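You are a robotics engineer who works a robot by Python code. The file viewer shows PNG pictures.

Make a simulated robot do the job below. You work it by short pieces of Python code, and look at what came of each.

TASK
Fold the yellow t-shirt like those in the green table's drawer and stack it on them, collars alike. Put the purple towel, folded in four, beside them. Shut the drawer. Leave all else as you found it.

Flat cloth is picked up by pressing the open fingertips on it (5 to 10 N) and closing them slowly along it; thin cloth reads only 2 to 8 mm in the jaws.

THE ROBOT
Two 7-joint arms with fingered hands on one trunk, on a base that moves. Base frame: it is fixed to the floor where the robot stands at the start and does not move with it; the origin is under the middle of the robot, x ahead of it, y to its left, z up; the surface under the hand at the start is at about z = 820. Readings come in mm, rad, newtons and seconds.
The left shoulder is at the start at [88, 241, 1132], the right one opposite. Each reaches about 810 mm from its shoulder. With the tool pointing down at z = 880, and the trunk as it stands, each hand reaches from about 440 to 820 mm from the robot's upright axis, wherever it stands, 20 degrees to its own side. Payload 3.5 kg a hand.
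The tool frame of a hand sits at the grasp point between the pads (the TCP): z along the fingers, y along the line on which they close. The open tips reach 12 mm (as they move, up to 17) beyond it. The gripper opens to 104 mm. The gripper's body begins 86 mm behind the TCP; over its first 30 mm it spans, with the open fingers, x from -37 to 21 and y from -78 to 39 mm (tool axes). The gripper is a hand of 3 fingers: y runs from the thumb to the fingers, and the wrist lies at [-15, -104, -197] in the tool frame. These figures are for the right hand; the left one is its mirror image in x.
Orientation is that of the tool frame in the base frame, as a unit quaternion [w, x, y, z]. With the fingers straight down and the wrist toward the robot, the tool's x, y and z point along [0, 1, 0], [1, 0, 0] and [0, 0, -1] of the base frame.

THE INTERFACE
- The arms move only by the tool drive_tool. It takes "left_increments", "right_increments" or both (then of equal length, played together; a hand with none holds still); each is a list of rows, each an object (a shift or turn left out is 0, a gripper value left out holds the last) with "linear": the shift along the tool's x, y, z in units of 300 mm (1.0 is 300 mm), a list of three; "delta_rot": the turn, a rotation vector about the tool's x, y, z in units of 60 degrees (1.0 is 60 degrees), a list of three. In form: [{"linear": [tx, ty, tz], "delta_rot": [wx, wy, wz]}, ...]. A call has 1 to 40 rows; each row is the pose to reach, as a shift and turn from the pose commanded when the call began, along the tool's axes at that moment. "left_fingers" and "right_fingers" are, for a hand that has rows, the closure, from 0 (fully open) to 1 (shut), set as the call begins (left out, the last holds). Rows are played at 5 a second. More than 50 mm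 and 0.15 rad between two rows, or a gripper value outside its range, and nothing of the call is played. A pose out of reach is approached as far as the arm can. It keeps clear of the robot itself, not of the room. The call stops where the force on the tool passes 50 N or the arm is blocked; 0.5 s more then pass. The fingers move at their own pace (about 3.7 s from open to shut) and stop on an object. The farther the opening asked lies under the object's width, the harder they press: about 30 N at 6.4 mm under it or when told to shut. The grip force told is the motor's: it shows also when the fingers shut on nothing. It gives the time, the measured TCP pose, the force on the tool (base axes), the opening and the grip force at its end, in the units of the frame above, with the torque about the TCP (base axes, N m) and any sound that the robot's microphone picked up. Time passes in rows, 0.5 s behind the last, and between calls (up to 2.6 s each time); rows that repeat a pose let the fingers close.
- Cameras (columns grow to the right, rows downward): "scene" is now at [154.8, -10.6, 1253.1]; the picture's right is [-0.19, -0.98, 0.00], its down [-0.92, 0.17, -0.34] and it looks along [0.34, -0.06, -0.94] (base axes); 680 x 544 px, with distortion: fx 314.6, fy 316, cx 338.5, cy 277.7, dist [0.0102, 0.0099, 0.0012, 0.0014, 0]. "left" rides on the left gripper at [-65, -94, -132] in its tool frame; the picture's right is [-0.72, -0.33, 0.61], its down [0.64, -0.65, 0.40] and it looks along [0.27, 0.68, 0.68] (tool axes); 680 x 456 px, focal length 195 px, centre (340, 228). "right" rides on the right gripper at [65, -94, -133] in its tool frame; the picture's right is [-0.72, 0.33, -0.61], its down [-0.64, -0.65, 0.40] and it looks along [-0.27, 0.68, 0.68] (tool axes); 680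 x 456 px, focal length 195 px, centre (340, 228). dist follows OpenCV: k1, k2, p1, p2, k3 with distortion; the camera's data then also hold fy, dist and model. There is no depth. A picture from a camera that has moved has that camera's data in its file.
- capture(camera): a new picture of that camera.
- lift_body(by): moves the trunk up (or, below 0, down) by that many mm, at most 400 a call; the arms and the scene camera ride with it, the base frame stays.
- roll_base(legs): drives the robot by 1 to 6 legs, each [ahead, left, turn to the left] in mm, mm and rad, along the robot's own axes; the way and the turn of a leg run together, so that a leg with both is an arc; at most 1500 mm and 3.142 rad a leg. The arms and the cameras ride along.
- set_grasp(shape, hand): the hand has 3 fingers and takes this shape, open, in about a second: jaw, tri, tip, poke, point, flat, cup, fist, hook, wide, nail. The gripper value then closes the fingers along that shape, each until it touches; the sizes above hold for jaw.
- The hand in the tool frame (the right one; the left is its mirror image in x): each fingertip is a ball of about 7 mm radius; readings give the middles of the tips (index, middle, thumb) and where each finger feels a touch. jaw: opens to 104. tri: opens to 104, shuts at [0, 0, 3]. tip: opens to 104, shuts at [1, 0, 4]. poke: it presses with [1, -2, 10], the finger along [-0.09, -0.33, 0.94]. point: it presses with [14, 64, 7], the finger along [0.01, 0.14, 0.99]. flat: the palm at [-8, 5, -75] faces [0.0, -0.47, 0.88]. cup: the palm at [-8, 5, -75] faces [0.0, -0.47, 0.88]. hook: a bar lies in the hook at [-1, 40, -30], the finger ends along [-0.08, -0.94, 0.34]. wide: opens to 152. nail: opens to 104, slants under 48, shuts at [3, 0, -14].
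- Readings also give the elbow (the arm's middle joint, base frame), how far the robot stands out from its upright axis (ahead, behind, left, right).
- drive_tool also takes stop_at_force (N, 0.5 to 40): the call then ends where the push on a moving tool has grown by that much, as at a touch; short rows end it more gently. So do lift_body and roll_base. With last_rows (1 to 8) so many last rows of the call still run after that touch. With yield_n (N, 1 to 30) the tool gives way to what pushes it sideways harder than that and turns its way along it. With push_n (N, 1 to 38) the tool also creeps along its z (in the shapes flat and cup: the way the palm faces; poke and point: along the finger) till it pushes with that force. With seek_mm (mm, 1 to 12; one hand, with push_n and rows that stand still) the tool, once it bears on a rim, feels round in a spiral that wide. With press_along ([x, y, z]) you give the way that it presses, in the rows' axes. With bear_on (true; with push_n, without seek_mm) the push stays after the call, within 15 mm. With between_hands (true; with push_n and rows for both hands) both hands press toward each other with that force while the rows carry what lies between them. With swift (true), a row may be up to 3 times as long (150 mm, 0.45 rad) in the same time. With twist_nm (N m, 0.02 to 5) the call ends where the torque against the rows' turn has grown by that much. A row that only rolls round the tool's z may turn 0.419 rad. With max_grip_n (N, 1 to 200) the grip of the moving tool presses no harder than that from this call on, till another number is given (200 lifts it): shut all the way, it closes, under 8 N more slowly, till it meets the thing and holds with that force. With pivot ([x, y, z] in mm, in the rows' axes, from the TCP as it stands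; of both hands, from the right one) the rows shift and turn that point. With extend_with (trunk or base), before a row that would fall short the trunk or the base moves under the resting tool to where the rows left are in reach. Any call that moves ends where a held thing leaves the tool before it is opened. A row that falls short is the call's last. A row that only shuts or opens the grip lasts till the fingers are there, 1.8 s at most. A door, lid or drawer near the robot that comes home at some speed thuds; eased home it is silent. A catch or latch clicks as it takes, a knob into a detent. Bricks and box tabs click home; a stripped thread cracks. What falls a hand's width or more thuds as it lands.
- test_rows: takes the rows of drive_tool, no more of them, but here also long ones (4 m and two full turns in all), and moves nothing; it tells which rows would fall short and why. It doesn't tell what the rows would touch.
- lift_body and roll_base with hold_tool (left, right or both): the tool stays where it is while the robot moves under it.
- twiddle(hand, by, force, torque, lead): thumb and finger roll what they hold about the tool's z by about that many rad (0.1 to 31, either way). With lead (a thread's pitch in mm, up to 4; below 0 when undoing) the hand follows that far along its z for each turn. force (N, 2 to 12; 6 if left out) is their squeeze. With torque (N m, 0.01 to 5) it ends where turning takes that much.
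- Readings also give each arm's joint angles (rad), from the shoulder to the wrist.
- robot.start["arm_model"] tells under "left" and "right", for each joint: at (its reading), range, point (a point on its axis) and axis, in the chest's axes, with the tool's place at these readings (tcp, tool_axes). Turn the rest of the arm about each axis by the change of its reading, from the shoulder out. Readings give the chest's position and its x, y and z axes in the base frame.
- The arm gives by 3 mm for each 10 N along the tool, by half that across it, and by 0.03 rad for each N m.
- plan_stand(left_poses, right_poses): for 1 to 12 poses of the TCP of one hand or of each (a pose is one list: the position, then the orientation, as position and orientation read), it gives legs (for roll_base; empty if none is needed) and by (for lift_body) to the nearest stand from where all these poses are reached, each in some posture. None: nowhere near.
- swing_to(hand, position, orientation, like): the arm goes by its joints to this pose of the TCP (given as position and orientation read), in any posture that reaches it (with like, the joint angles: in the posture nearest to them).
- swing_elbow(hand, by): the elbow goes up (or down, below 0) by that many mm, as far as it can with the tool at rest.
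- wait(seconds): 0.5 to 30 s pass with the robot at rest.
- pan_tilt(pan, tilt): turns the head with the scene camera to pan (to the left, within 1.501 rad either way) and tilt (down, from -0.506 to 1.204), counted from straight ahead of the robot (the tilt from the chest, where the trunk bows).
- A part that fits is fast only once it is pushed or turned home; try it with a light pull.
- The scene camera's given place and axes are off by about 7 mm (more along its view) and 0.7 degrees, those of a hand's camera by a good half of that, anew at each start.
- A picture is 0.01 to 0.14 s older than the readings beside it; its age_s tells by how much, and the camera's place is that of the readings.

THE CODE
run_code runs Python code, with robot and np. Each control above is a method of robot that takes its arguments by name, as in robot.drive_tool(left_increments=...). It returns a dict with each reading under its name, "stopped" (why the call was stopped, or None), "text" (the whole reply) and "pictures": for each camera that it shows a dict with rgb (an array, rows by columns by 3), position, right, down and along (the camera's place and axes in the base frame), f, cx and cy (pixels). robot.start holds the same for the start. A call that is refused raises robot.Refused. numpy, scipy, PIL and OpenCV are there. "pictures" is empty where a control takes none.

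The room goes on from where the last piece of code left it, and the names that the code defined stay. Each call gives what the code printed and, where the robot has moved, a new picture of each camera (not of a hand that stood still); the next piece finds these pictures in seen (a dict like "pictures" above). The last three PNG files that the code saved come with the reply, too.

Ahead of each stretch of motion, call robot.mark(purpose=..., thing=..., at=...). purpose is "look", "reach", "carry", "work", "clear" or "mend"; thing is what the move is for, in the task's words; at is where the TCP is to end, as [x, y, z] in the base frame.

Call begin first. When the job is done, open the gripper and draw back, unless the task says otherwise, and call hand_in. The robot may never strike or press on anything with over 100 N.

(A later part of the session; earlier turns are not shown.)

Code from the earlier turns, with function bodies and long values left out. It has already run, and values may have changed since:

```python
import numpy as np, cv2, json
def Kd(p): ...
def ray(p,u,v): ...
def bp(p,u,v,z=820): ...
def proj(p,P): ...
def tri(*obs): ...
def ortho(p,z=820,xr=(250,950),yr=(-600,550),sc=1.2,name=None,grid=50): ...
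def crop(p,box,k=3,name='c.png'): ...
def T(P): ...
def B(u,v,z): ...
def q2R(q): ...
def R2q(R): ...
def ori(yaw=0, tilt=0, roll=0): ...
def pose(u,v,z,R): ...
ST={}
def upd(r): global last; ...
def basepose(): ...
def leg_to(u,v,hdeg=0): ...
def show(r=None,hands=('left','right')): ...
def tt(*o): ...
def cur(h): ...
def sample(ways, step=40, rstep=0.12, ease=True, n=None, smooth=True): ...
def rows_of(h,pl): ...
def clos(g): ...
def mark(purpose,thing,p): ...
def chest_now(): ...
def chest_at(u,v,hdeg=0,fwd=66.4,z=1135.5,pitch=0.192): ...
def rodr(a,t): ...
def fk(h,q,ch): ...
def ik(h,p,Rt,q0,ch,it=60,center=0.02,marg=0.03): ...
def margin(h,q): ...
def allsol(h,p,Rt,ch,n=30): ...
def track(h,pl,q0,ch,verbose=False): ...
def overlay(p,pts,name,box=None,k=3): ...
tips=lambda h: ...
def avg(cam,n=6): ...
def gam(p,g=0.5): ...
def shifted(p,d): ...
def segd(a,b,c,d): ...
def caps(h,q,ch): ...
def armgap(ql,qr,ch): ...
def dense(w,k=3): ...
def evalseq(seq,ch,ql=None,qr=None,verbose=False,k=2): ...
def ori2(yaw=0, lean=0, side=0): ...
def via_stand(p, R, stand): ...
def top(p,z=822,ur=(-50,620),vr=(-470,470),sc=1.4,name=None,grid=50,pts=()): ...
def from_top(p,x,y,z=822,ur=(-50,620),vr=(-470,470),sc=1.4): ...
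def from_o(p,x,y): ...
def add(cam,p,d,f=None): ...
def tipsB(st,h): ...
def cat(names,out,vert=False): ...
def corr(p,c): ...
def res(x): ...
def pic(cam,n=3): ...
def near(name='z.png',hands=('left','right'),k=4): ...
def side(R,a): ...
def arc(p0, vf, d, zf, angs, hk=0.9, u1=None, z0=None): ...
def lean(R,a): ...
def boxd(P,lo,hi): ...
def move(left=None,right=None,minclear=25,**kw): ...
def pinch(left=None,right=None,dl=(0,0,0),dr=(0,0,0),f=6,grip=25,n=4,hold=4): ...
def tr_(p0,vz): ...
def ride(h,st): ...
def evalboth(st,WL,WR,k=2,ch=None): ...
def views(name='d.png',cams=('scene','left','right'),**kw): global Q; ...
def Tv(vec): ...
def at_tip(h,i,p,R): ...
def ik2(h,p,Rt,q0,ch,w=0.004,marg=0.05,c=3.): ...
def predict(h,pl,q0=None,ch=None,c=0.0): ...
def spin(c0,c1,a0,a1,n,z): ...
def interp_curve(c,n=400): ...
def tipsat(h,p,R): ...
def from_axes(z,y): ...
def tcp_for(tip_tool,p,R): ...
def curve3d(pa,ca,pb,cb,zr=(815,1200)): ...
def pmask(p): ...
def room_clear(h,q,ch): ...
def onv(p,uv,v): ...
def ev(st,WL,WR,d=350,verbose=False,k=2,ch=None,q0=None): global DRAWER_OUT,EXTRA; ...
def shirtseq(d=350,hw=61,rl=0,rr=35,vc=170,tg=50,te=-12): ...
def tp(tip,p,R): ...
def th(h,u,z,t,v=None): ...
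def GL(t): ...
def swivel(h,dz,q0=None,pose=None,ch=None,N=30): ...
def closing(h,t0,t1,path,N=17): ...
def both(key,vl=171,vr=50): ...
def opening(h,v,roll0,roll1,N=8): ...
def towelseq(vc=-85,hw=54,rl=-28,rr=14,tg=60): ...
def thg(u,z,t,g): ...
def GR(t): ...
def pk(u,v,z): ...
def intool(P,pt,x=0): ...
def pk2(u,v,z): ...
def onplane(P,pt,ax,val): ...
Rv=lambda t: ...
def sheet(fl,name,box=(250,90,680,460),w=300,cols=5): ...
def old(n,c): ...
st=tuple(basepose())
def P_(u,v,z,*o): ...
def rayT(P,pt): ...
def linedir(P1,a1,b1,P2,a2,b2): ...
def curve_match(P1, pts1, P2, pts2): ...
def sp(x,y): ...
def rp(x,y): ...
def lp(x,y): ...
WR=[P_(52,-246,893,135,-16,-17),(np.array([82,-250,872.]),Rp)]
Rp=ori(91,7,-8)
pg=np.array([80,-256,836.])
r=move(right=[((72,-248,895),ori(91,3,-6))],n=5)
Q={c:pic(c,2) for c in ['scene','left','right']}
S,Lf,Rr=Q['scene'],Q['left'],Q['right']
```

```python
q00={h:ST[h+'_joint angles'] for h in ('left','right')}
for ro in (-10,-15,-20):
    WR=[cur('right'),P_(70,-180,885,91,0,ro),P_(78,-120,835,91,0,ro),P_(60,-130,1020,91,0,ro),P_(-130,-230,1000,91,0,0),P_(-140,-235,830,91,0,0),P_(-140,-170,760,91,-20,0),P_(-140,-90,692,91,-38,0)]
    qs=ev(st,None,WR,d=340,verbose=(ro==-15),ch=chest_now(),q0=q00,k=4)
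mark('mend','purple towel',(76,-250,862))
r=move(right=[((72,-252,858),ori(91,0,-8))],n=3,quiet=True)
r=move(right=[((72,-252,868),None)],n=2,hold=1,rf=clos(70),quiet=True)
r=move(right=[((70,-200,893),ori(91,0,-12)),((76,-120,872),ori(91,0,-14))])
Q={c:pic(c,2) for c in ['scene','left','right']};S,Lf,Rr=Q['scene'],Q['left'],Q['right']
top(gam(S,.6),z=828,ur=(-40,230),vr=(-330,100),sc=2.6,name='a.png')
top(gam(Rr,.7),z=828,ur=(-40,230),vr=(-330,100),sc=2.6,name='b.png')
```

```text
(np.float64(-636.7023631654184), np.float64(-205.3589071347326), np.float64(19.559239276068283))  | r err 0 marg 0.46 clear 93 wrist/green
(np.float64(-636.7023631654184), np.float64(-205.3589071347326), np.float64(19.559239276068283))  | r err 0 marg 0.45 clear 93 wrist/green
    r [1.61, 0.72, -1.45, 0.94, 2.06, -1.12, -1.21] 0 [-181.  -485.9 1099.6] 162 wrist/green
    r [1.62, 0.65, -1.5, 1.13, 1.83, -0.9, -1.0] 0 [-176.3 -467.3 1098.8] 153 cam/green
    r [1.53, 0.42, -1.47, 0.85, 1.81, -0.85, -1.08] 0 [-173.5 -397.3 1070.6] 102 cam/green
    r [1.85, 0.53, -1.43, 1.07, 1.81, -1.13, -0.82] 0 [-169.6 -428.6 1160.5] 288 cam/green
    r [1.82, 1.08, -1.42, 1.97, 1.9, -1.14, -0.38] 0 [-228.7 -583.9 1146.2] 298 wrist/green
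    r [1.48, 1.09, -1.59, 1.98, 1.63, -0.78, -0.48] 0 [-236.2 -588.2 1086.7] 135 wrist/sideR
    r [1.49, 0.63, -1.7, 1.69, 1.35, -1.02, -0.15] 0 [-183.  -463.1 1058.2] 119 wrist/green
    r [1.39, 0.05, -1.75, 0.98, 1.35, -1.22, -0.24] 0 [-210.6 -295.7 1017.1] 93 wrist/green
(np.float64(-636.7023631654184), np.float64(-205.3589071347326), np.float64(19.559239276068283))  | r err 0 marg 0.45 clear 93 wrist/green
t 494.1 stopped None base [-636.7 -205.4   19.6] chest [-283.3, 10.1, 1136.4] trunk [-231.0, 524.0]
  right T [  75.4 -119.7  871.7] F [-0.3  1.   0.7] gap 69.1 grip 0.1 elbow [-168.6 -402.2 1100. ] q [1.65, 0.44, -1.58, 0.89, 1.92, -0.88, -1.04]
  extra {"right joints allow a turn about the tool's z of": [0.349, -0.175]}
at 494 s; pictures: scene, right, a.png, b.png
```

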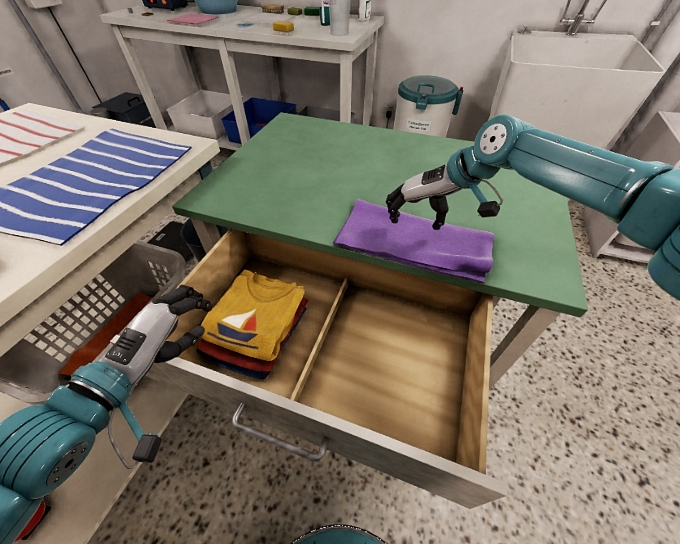

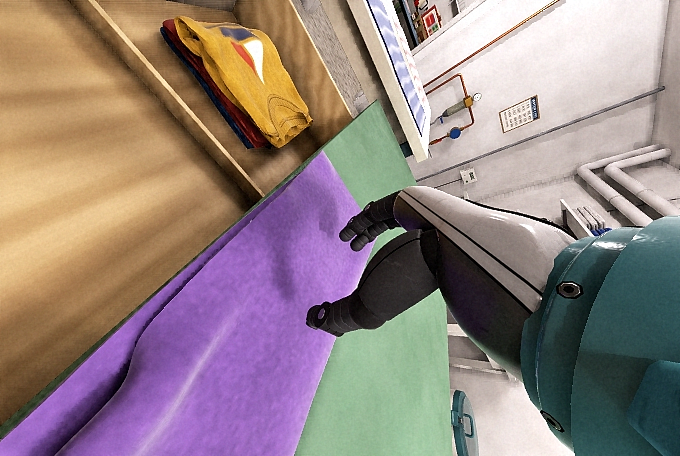

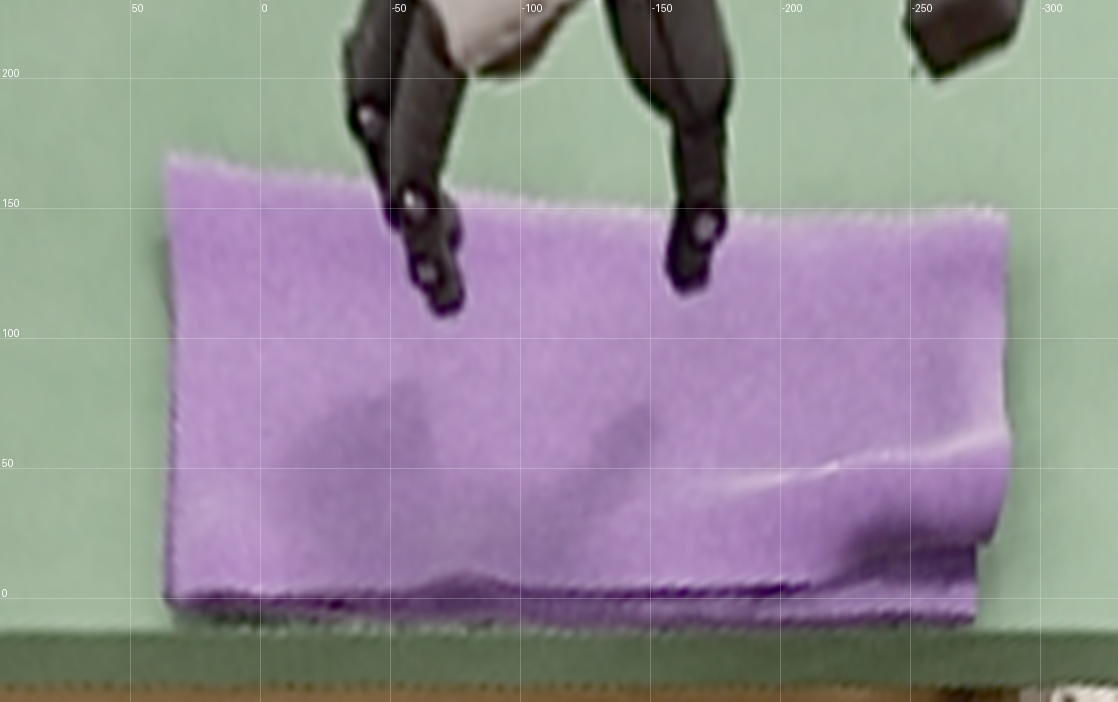

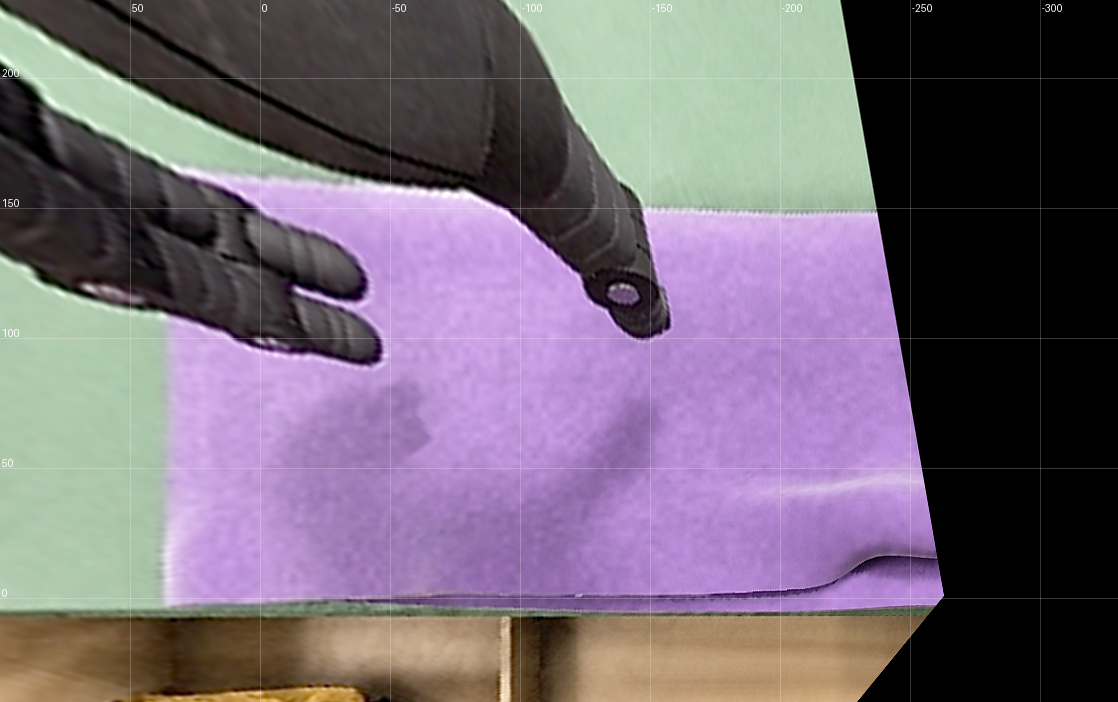

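```python
Rp=ori(88.5,1,-10);pg=np.array([73,-126.5,838.])
print(tipsat('right',pg,Rp))
mark('mend','purple towel',pg)
r=move(right=[(pg+[0,0,10],Rp)],n=3,quiet=True)
r=move(right=[(pg+[0,0,-10],Rp)],n=4,ease=False,stop_at_force=4)
print(tipsat('right',*cur('right')))
r=move(right=[(None,None)],n=1,hold=15,push_n=7,max_grip_n=30,rf=1)
print(ST['right_fingertips'])
Q={c:pic(c,2) for c in ['scene','left','right']};S,Lf,Rr=Q['scene'],Q['left'],Q['right']
top(gam(S,.6),z=828,ur=(-40,230),vr=(-330,100),sc=2.6,name='a.png')
crop(gam(Rr,.7),(180,130,460,400),4,'b.png')
crop(gam(Lf,.6),(390,40,600,230),5,'c.png')
```

```text
[array([ 68.9, -84.5, 834.3]), array([ 85.8, -84.6, 836.5]), array([  72.3, -169.9,  834.2])]
t 496.4 stopped stopped in row 4 (right hand): the force on the tool changed by as much as was asked; the commanded pose now lies on the row's line, as far along as the tool got base [-636.7 -205.4   19.6] chest [-283.6, 10.3, 1136.4] trunk [-230.0, 524.0]
  right T [  73.3 -126.4  838.5] F [-0.5  1.2  2.5] gap 68.8 grip 0.1 elbow [-171.7 -397.  1079. ] q [1.57, 0.42, -1.54, 0.8, 1.94, -0.88, -1.07]
  extra {"right joints allow a turn about the tool's z of": [0.349, -0.175], 'stopped in row 4 (right hand)': "the force on the tool changed by as much as was asked; the commanded pose now lies on the row's line, as far along as the tool got"}
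[array([ 69.2, -84.4, 834.7]), array([ 86.1, -84.4, 837. ]), array([  72.6, -169.8,  834.7])]
t 502.6 stopped None base [-636.7 -205.4   19.6] chest [-283.8, 10.4, 1136.4] trunk [-230.0, 524.0]
  right T [  73.2 -125.9  840.8] F [-1.1  1.7  6.5] gap 0.0 grip 30.0 elbow [-171.4 -397.9 1079. ] q [1.57, 0.42, -1.53, 0.81, 1.94, -0.88, -1.07]
  extra {'left_mean force': [-1.05, 3.28, 2.02], 'right_mean force': [-0.06, 1.62, 7.78], "right joints allow a turn about the tool's z of": [0.349, -0.175]}
[[6.1, 3.4, 3.0], [-11.8, 0.9, 4.5], [0.2, -14.7, 3.3]]
at 504 s; pictures: scene, right, a.png, b.png, c.png
```

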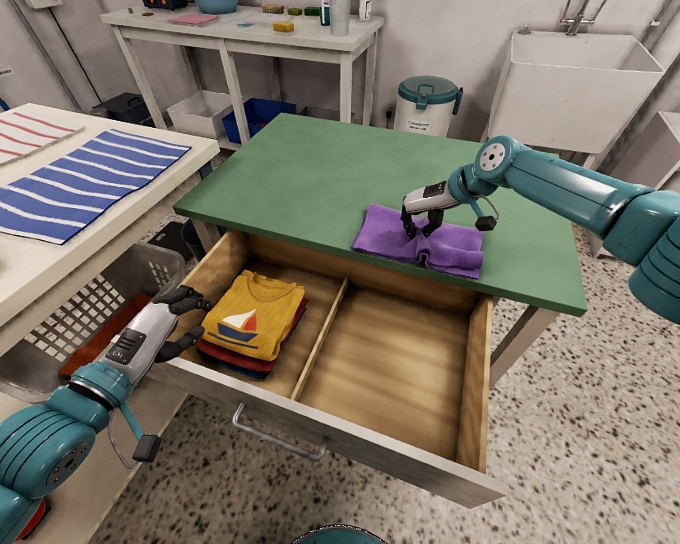

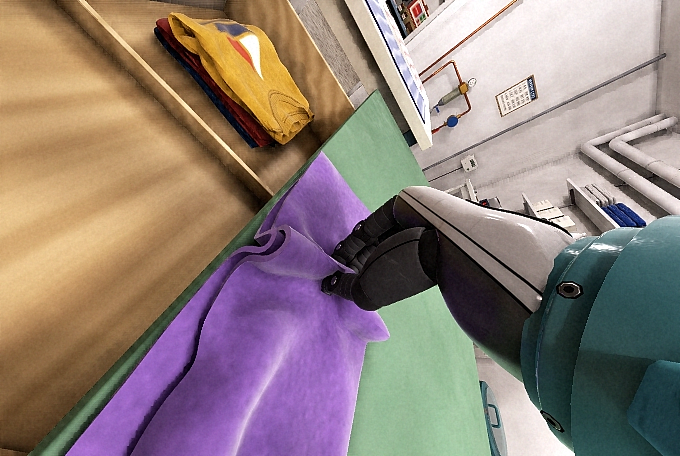

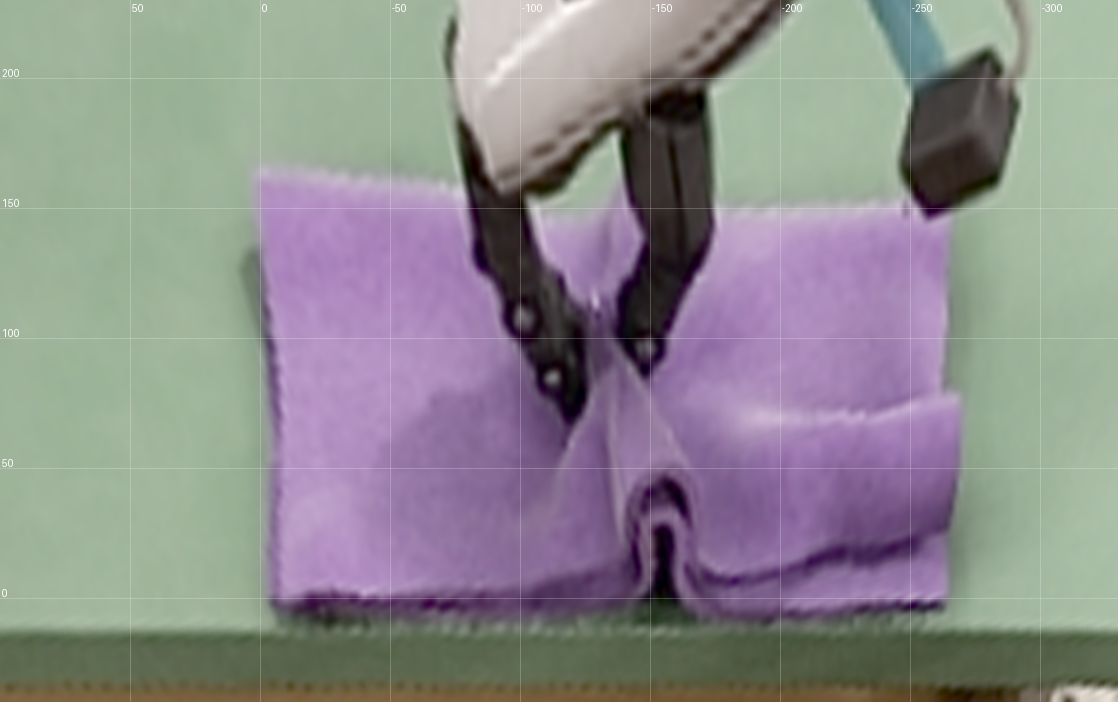

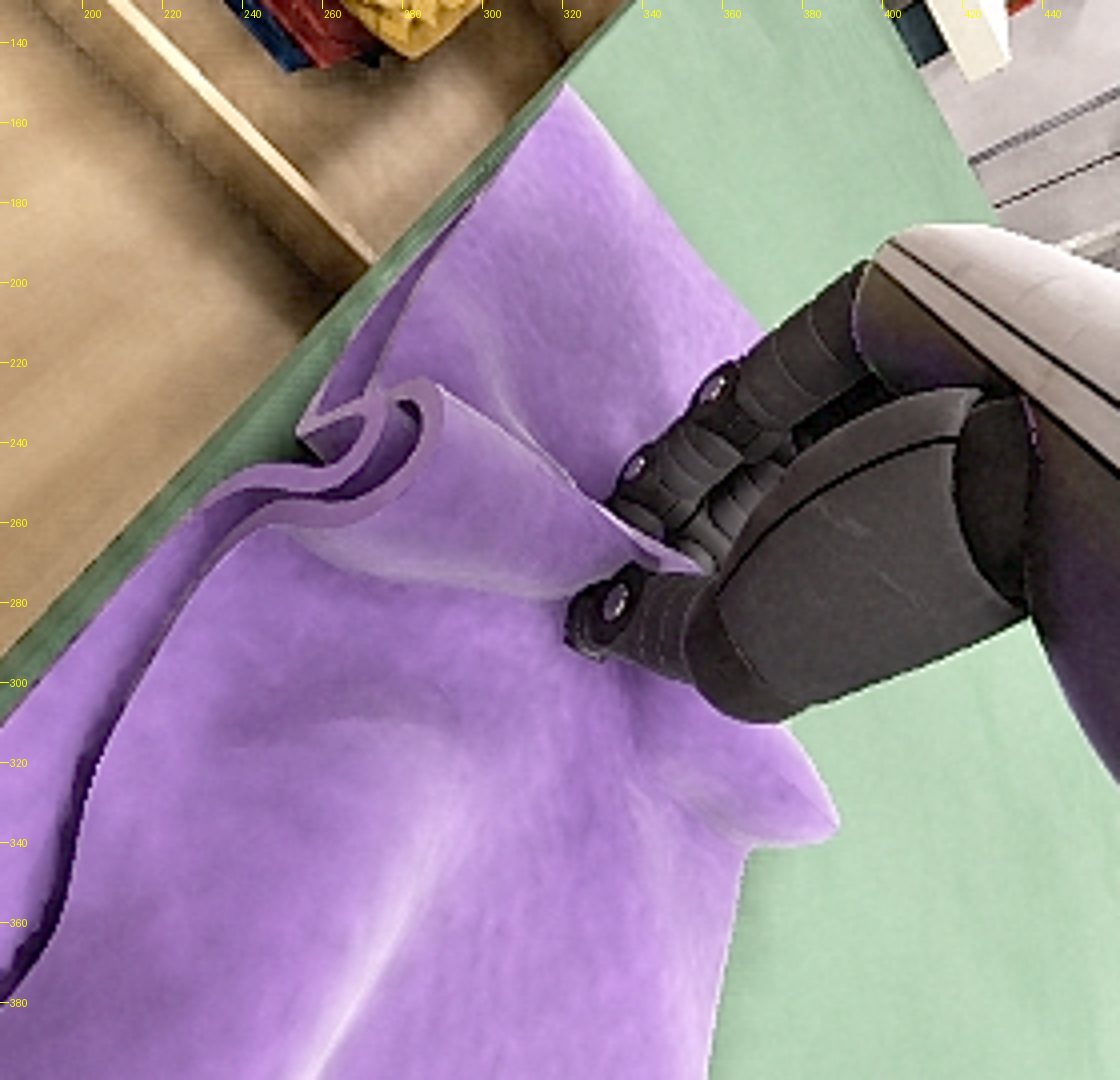

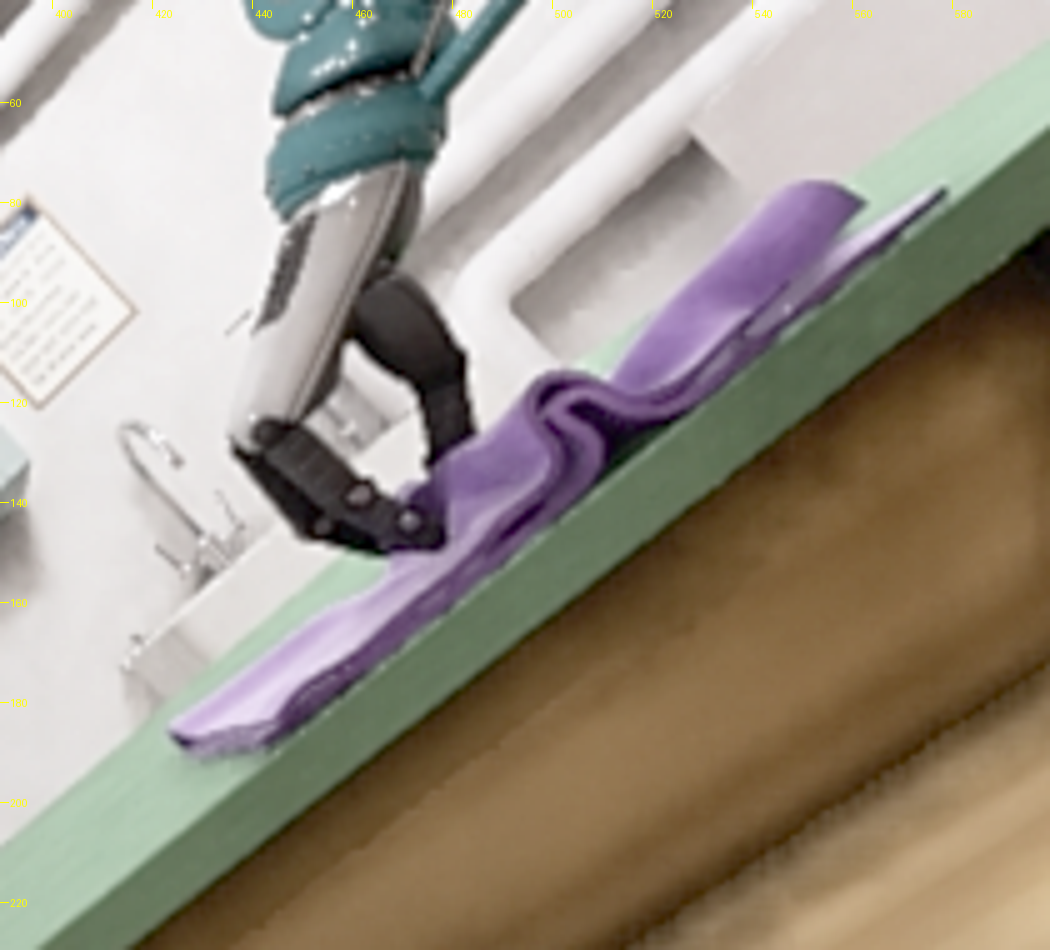

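```python
mark('mend','purple towel',(60,-135,1000))
r=move(right=[((74,-128,900),ori(88.5,0,-8)),((66,-132,1000),ori(88.5,0,-4))],step=18)
Q={c:pic(c,2) for c in ['scene','left','right']};S,Lf,Rr=Q['scene'],Q['left'],Q['right']
crop(gam(S,.6),(350,100,520,290),5,'a.png')
crop(gam(Rr,.7),(180,160,460,420),4,'b.png')
crop(gam(Lf,.6),(340,0,600,200),4,'c.png')
```

```text
t 506.2 stopped None base [-636.7 -205.4   19.6] chest [-283.0, 10.1, 1136.1] trunk [-230.0, 524.0]
  right T [  66.5 -132.7  996.7] F [-0.5  0.7 -0.4] gap 0.0 grip 30.2 elbow [-168.7 -382.9 1160. ] q [1.85, 0.38, -1.49, 0.7, 2.0, -1.26, -0.95]
  extra {"right joints allow a turn about the tool's z of": [2.443, 0.0]}
at 507 s; pictures: scene, right, a.png, b.png, c.png
```

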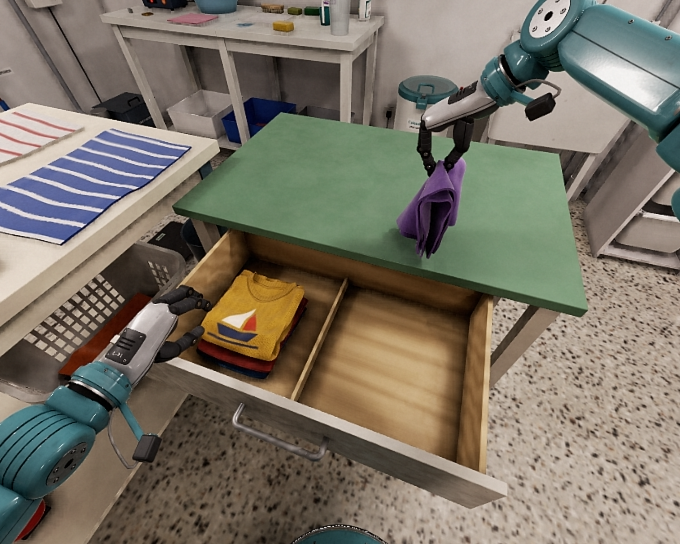

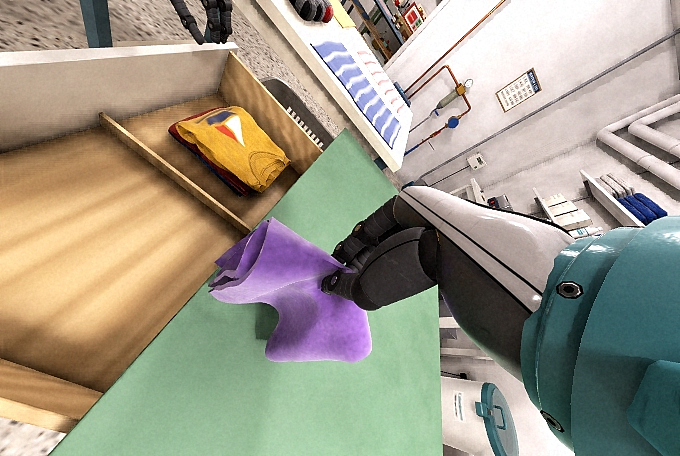

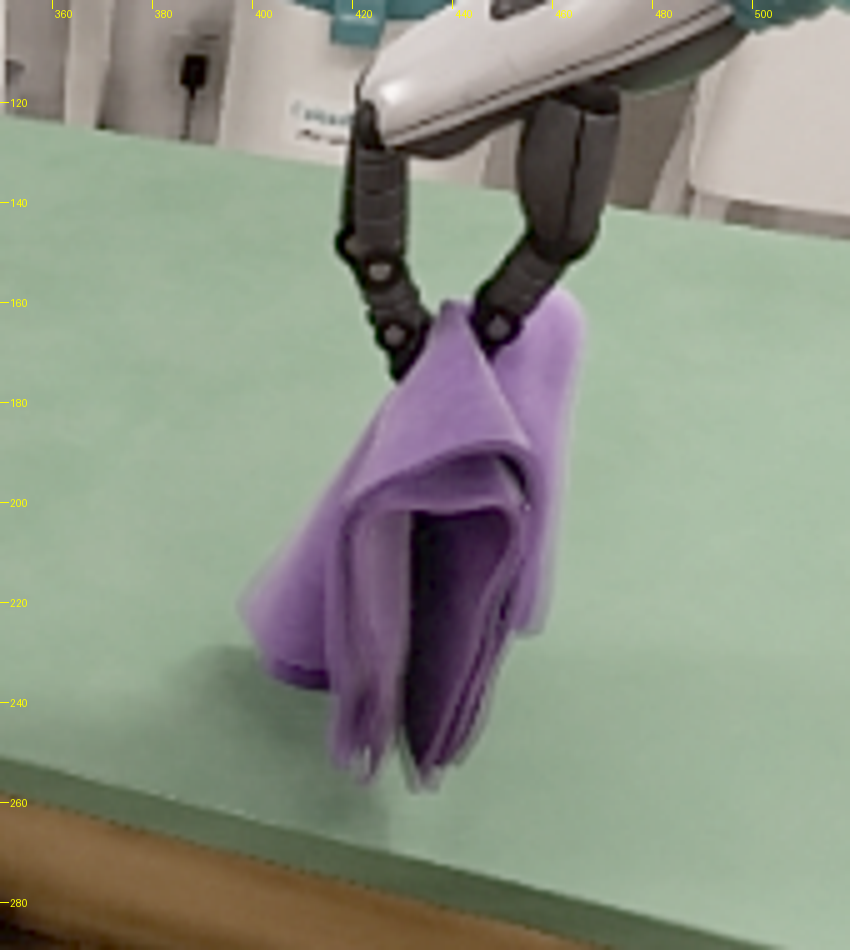

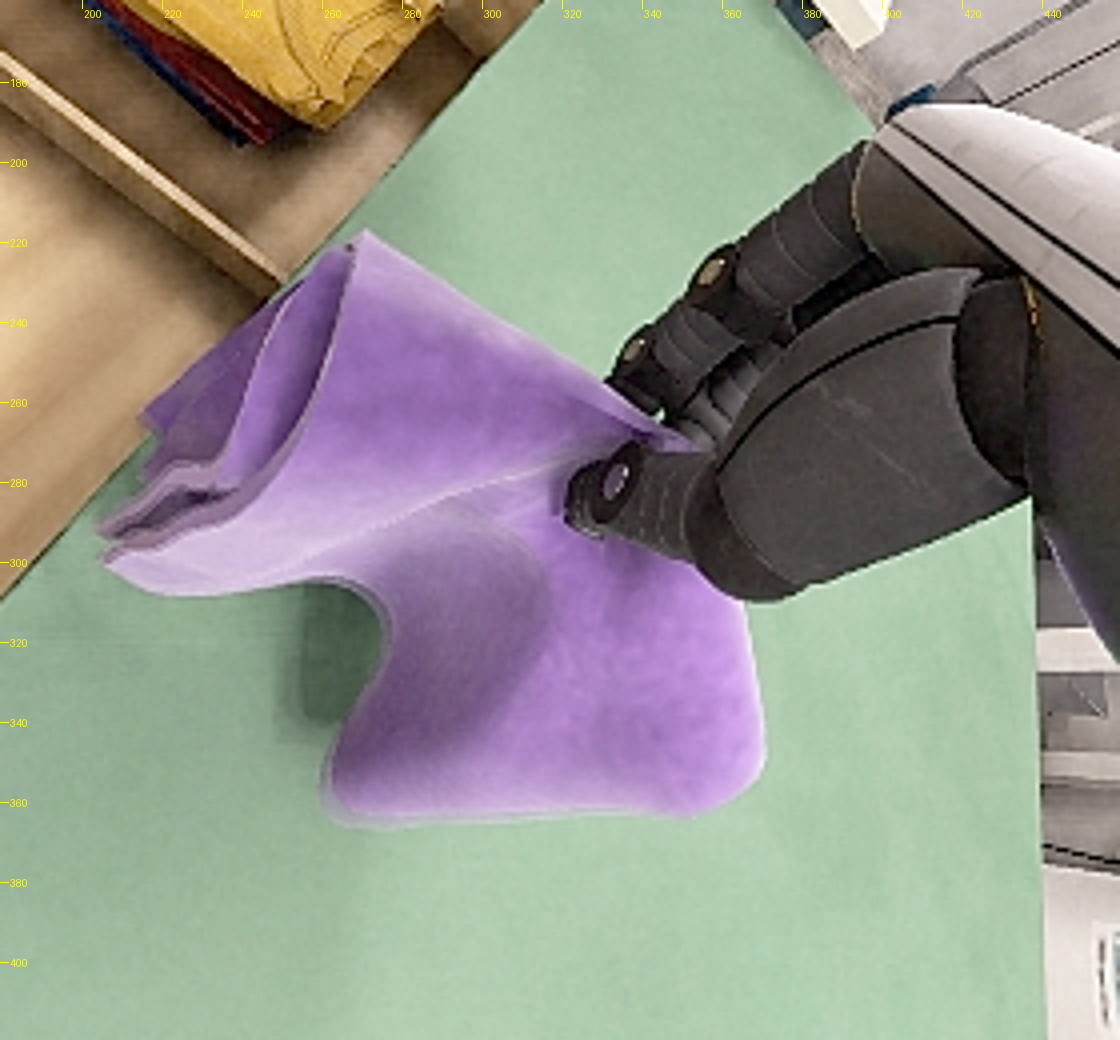

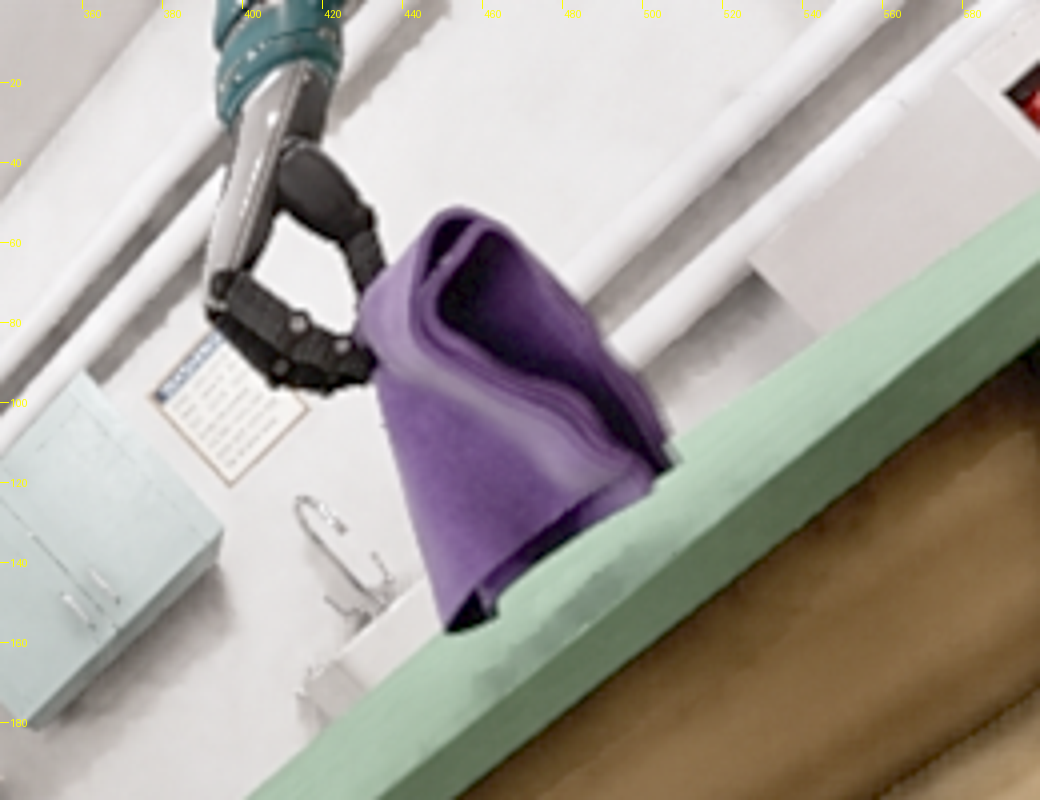

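```python
mark('mend','purple towel',(-150,-232,845))
r=move(right=[((-40,-180,1003),ori(89,0,-2)),((-135,-222,950),ori(90,0,0)),((-150,-232,845),ori(90,-3,0))],step=24)
Q={c:pic(c,2) for c in ['scene','left','right']};S,Lf,Rr=Q['scene'],Q['left'],Q['right']
crop(gam(S,.6),(350,250,520,440),5,'a.png')
crop(gam(Rr,.7),(180,160,460,420),4,'b.png')
crop(gam(Lf,.6),(480,0,680,220),4,'c.png')
```

```text
t 511.3 stopped None base [-636.7 -205.4   19.6] chest [-282.8, 10.1, 1135.4] trunk [-230.0, 524.0]
  right T [-150.4 -229.9  843.9] F [-0.1  0.3 -0.1] gap 0.0 grip 29.9 elbow [-227.3 -581.  1108. ] q [1.65, 1.07, -1.73, 2.04, 1.59, -0.79, -0.33]
  extra {"right joints allow a turn about the tool's z of": [2.793, -2.967]}
at 512 s; pictures: scene, right, a.png, b.png, c.png
```

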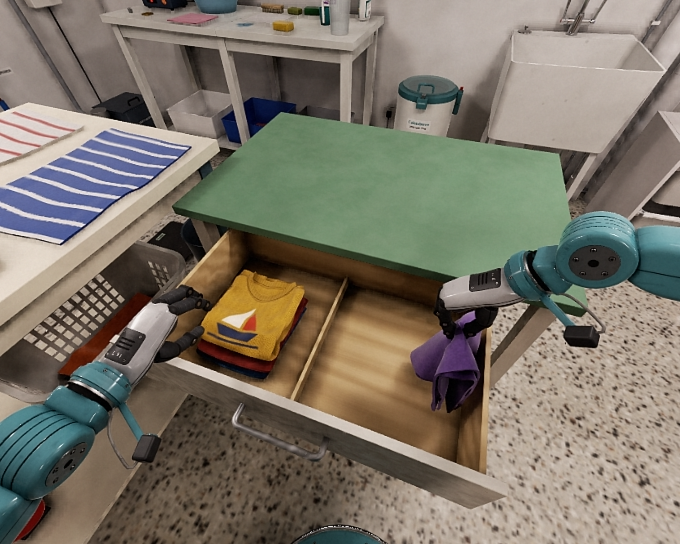

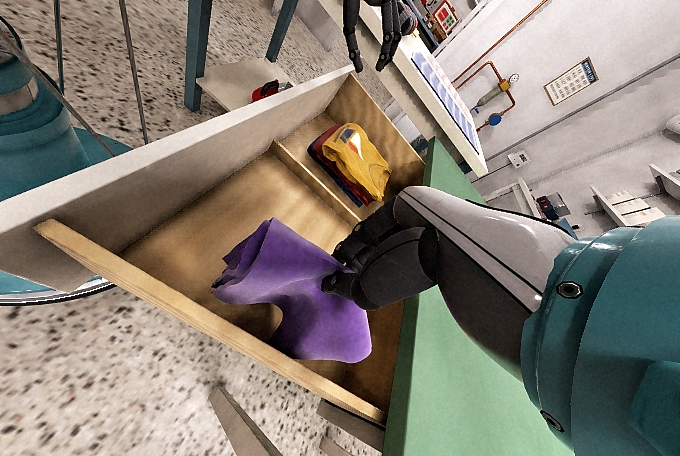

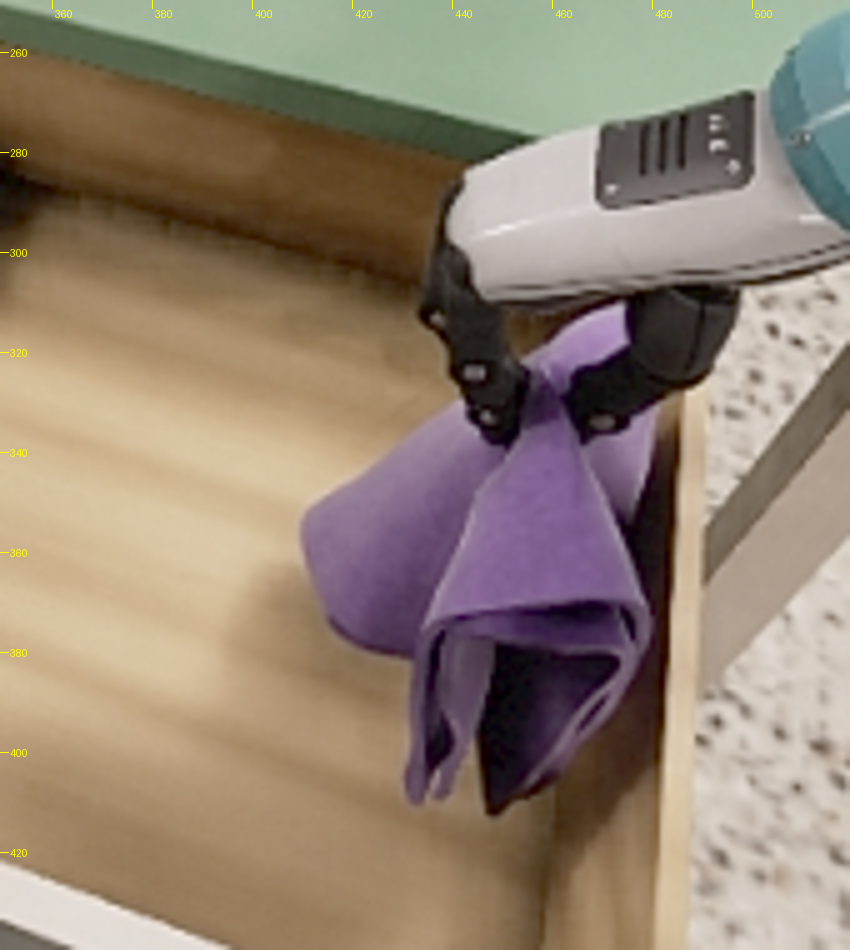

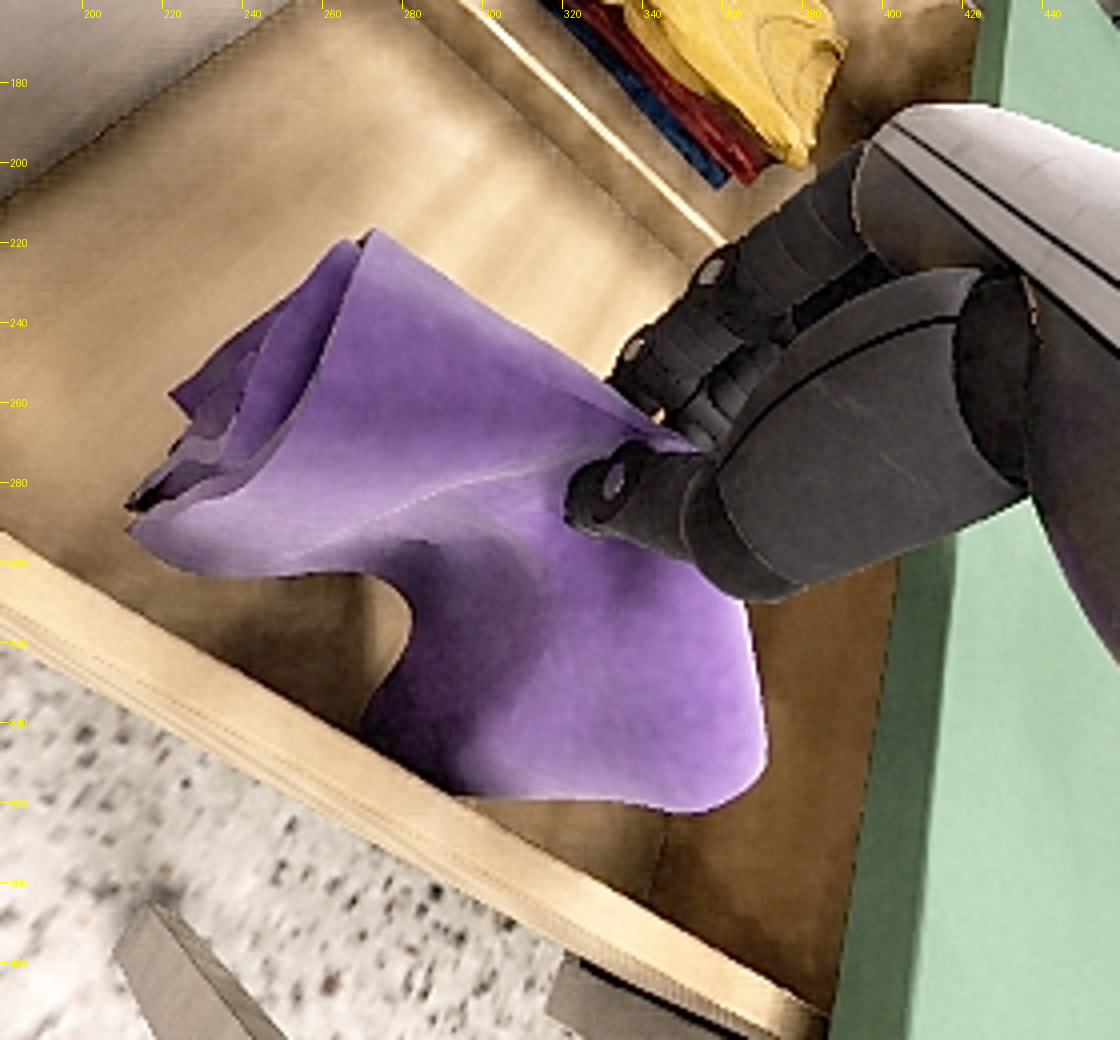

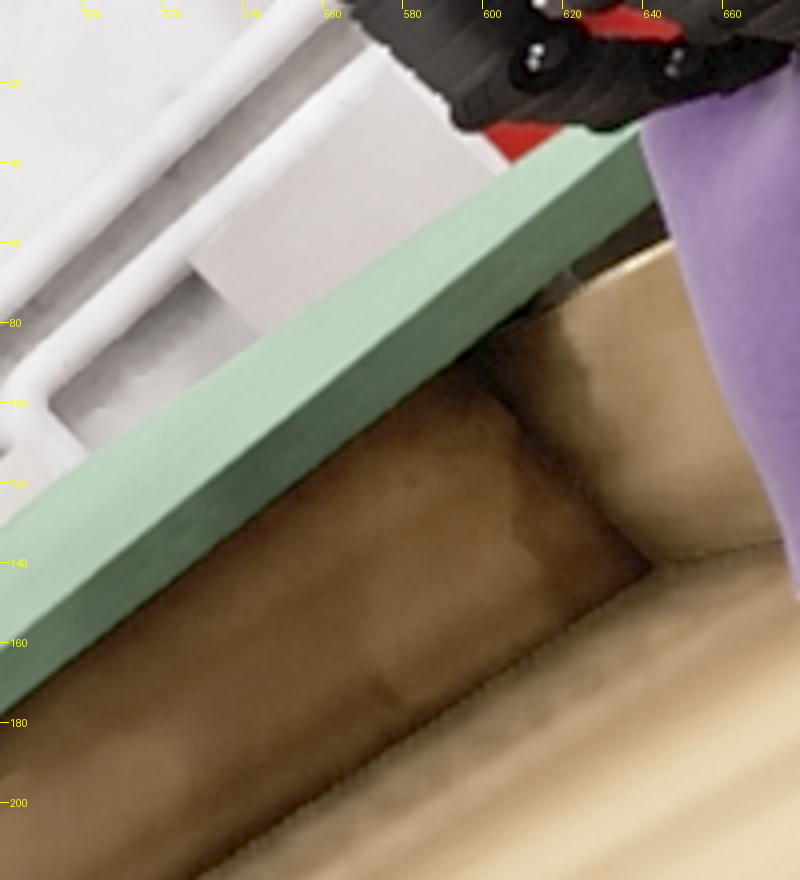

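```python
mark('mend','purple towel',(-150,-130,750))
r=move(right=[((-150,-212,818),ori(90,-8,0)),((-150,-172,785),ori(90,-18,0)),((-150,-130,750),ori(90,-30,0))],step=16)
Q={c:pic(c,2) for c in ['scene','left','right']};S,Lf,Rr=Q['scene'],Q['left'],Q['right']
crop(gam(S,.6),(330,270,500,440),5,'a.png')
crop(gam(Rr,.7),(150,160,460,440),3,'b.png')
crop(gam(Lf,.6),(500,60,680,260),5,'c.png')
```

```text
t 514.6 stopped None base [-636.7 -205.4   19.6] chest [-283.1, 10.2, 1136.2] trunk [-230.0, 524.0]
  right T [-150.  -129.8  750.7] F [0.5 0.6 0. ] gap 0.0 grip 29.8 elbow [-173.2 -379.4 1075. ] q [1.59, 0.36, -1.86, 1.5, 1.43, -1.09, -0.04]
  extra {"right joints allow a turn about the tool's z of": [2.618, -1.047]}
at 515 s; pictures: scene, right, a.png, b.png, c.png
```

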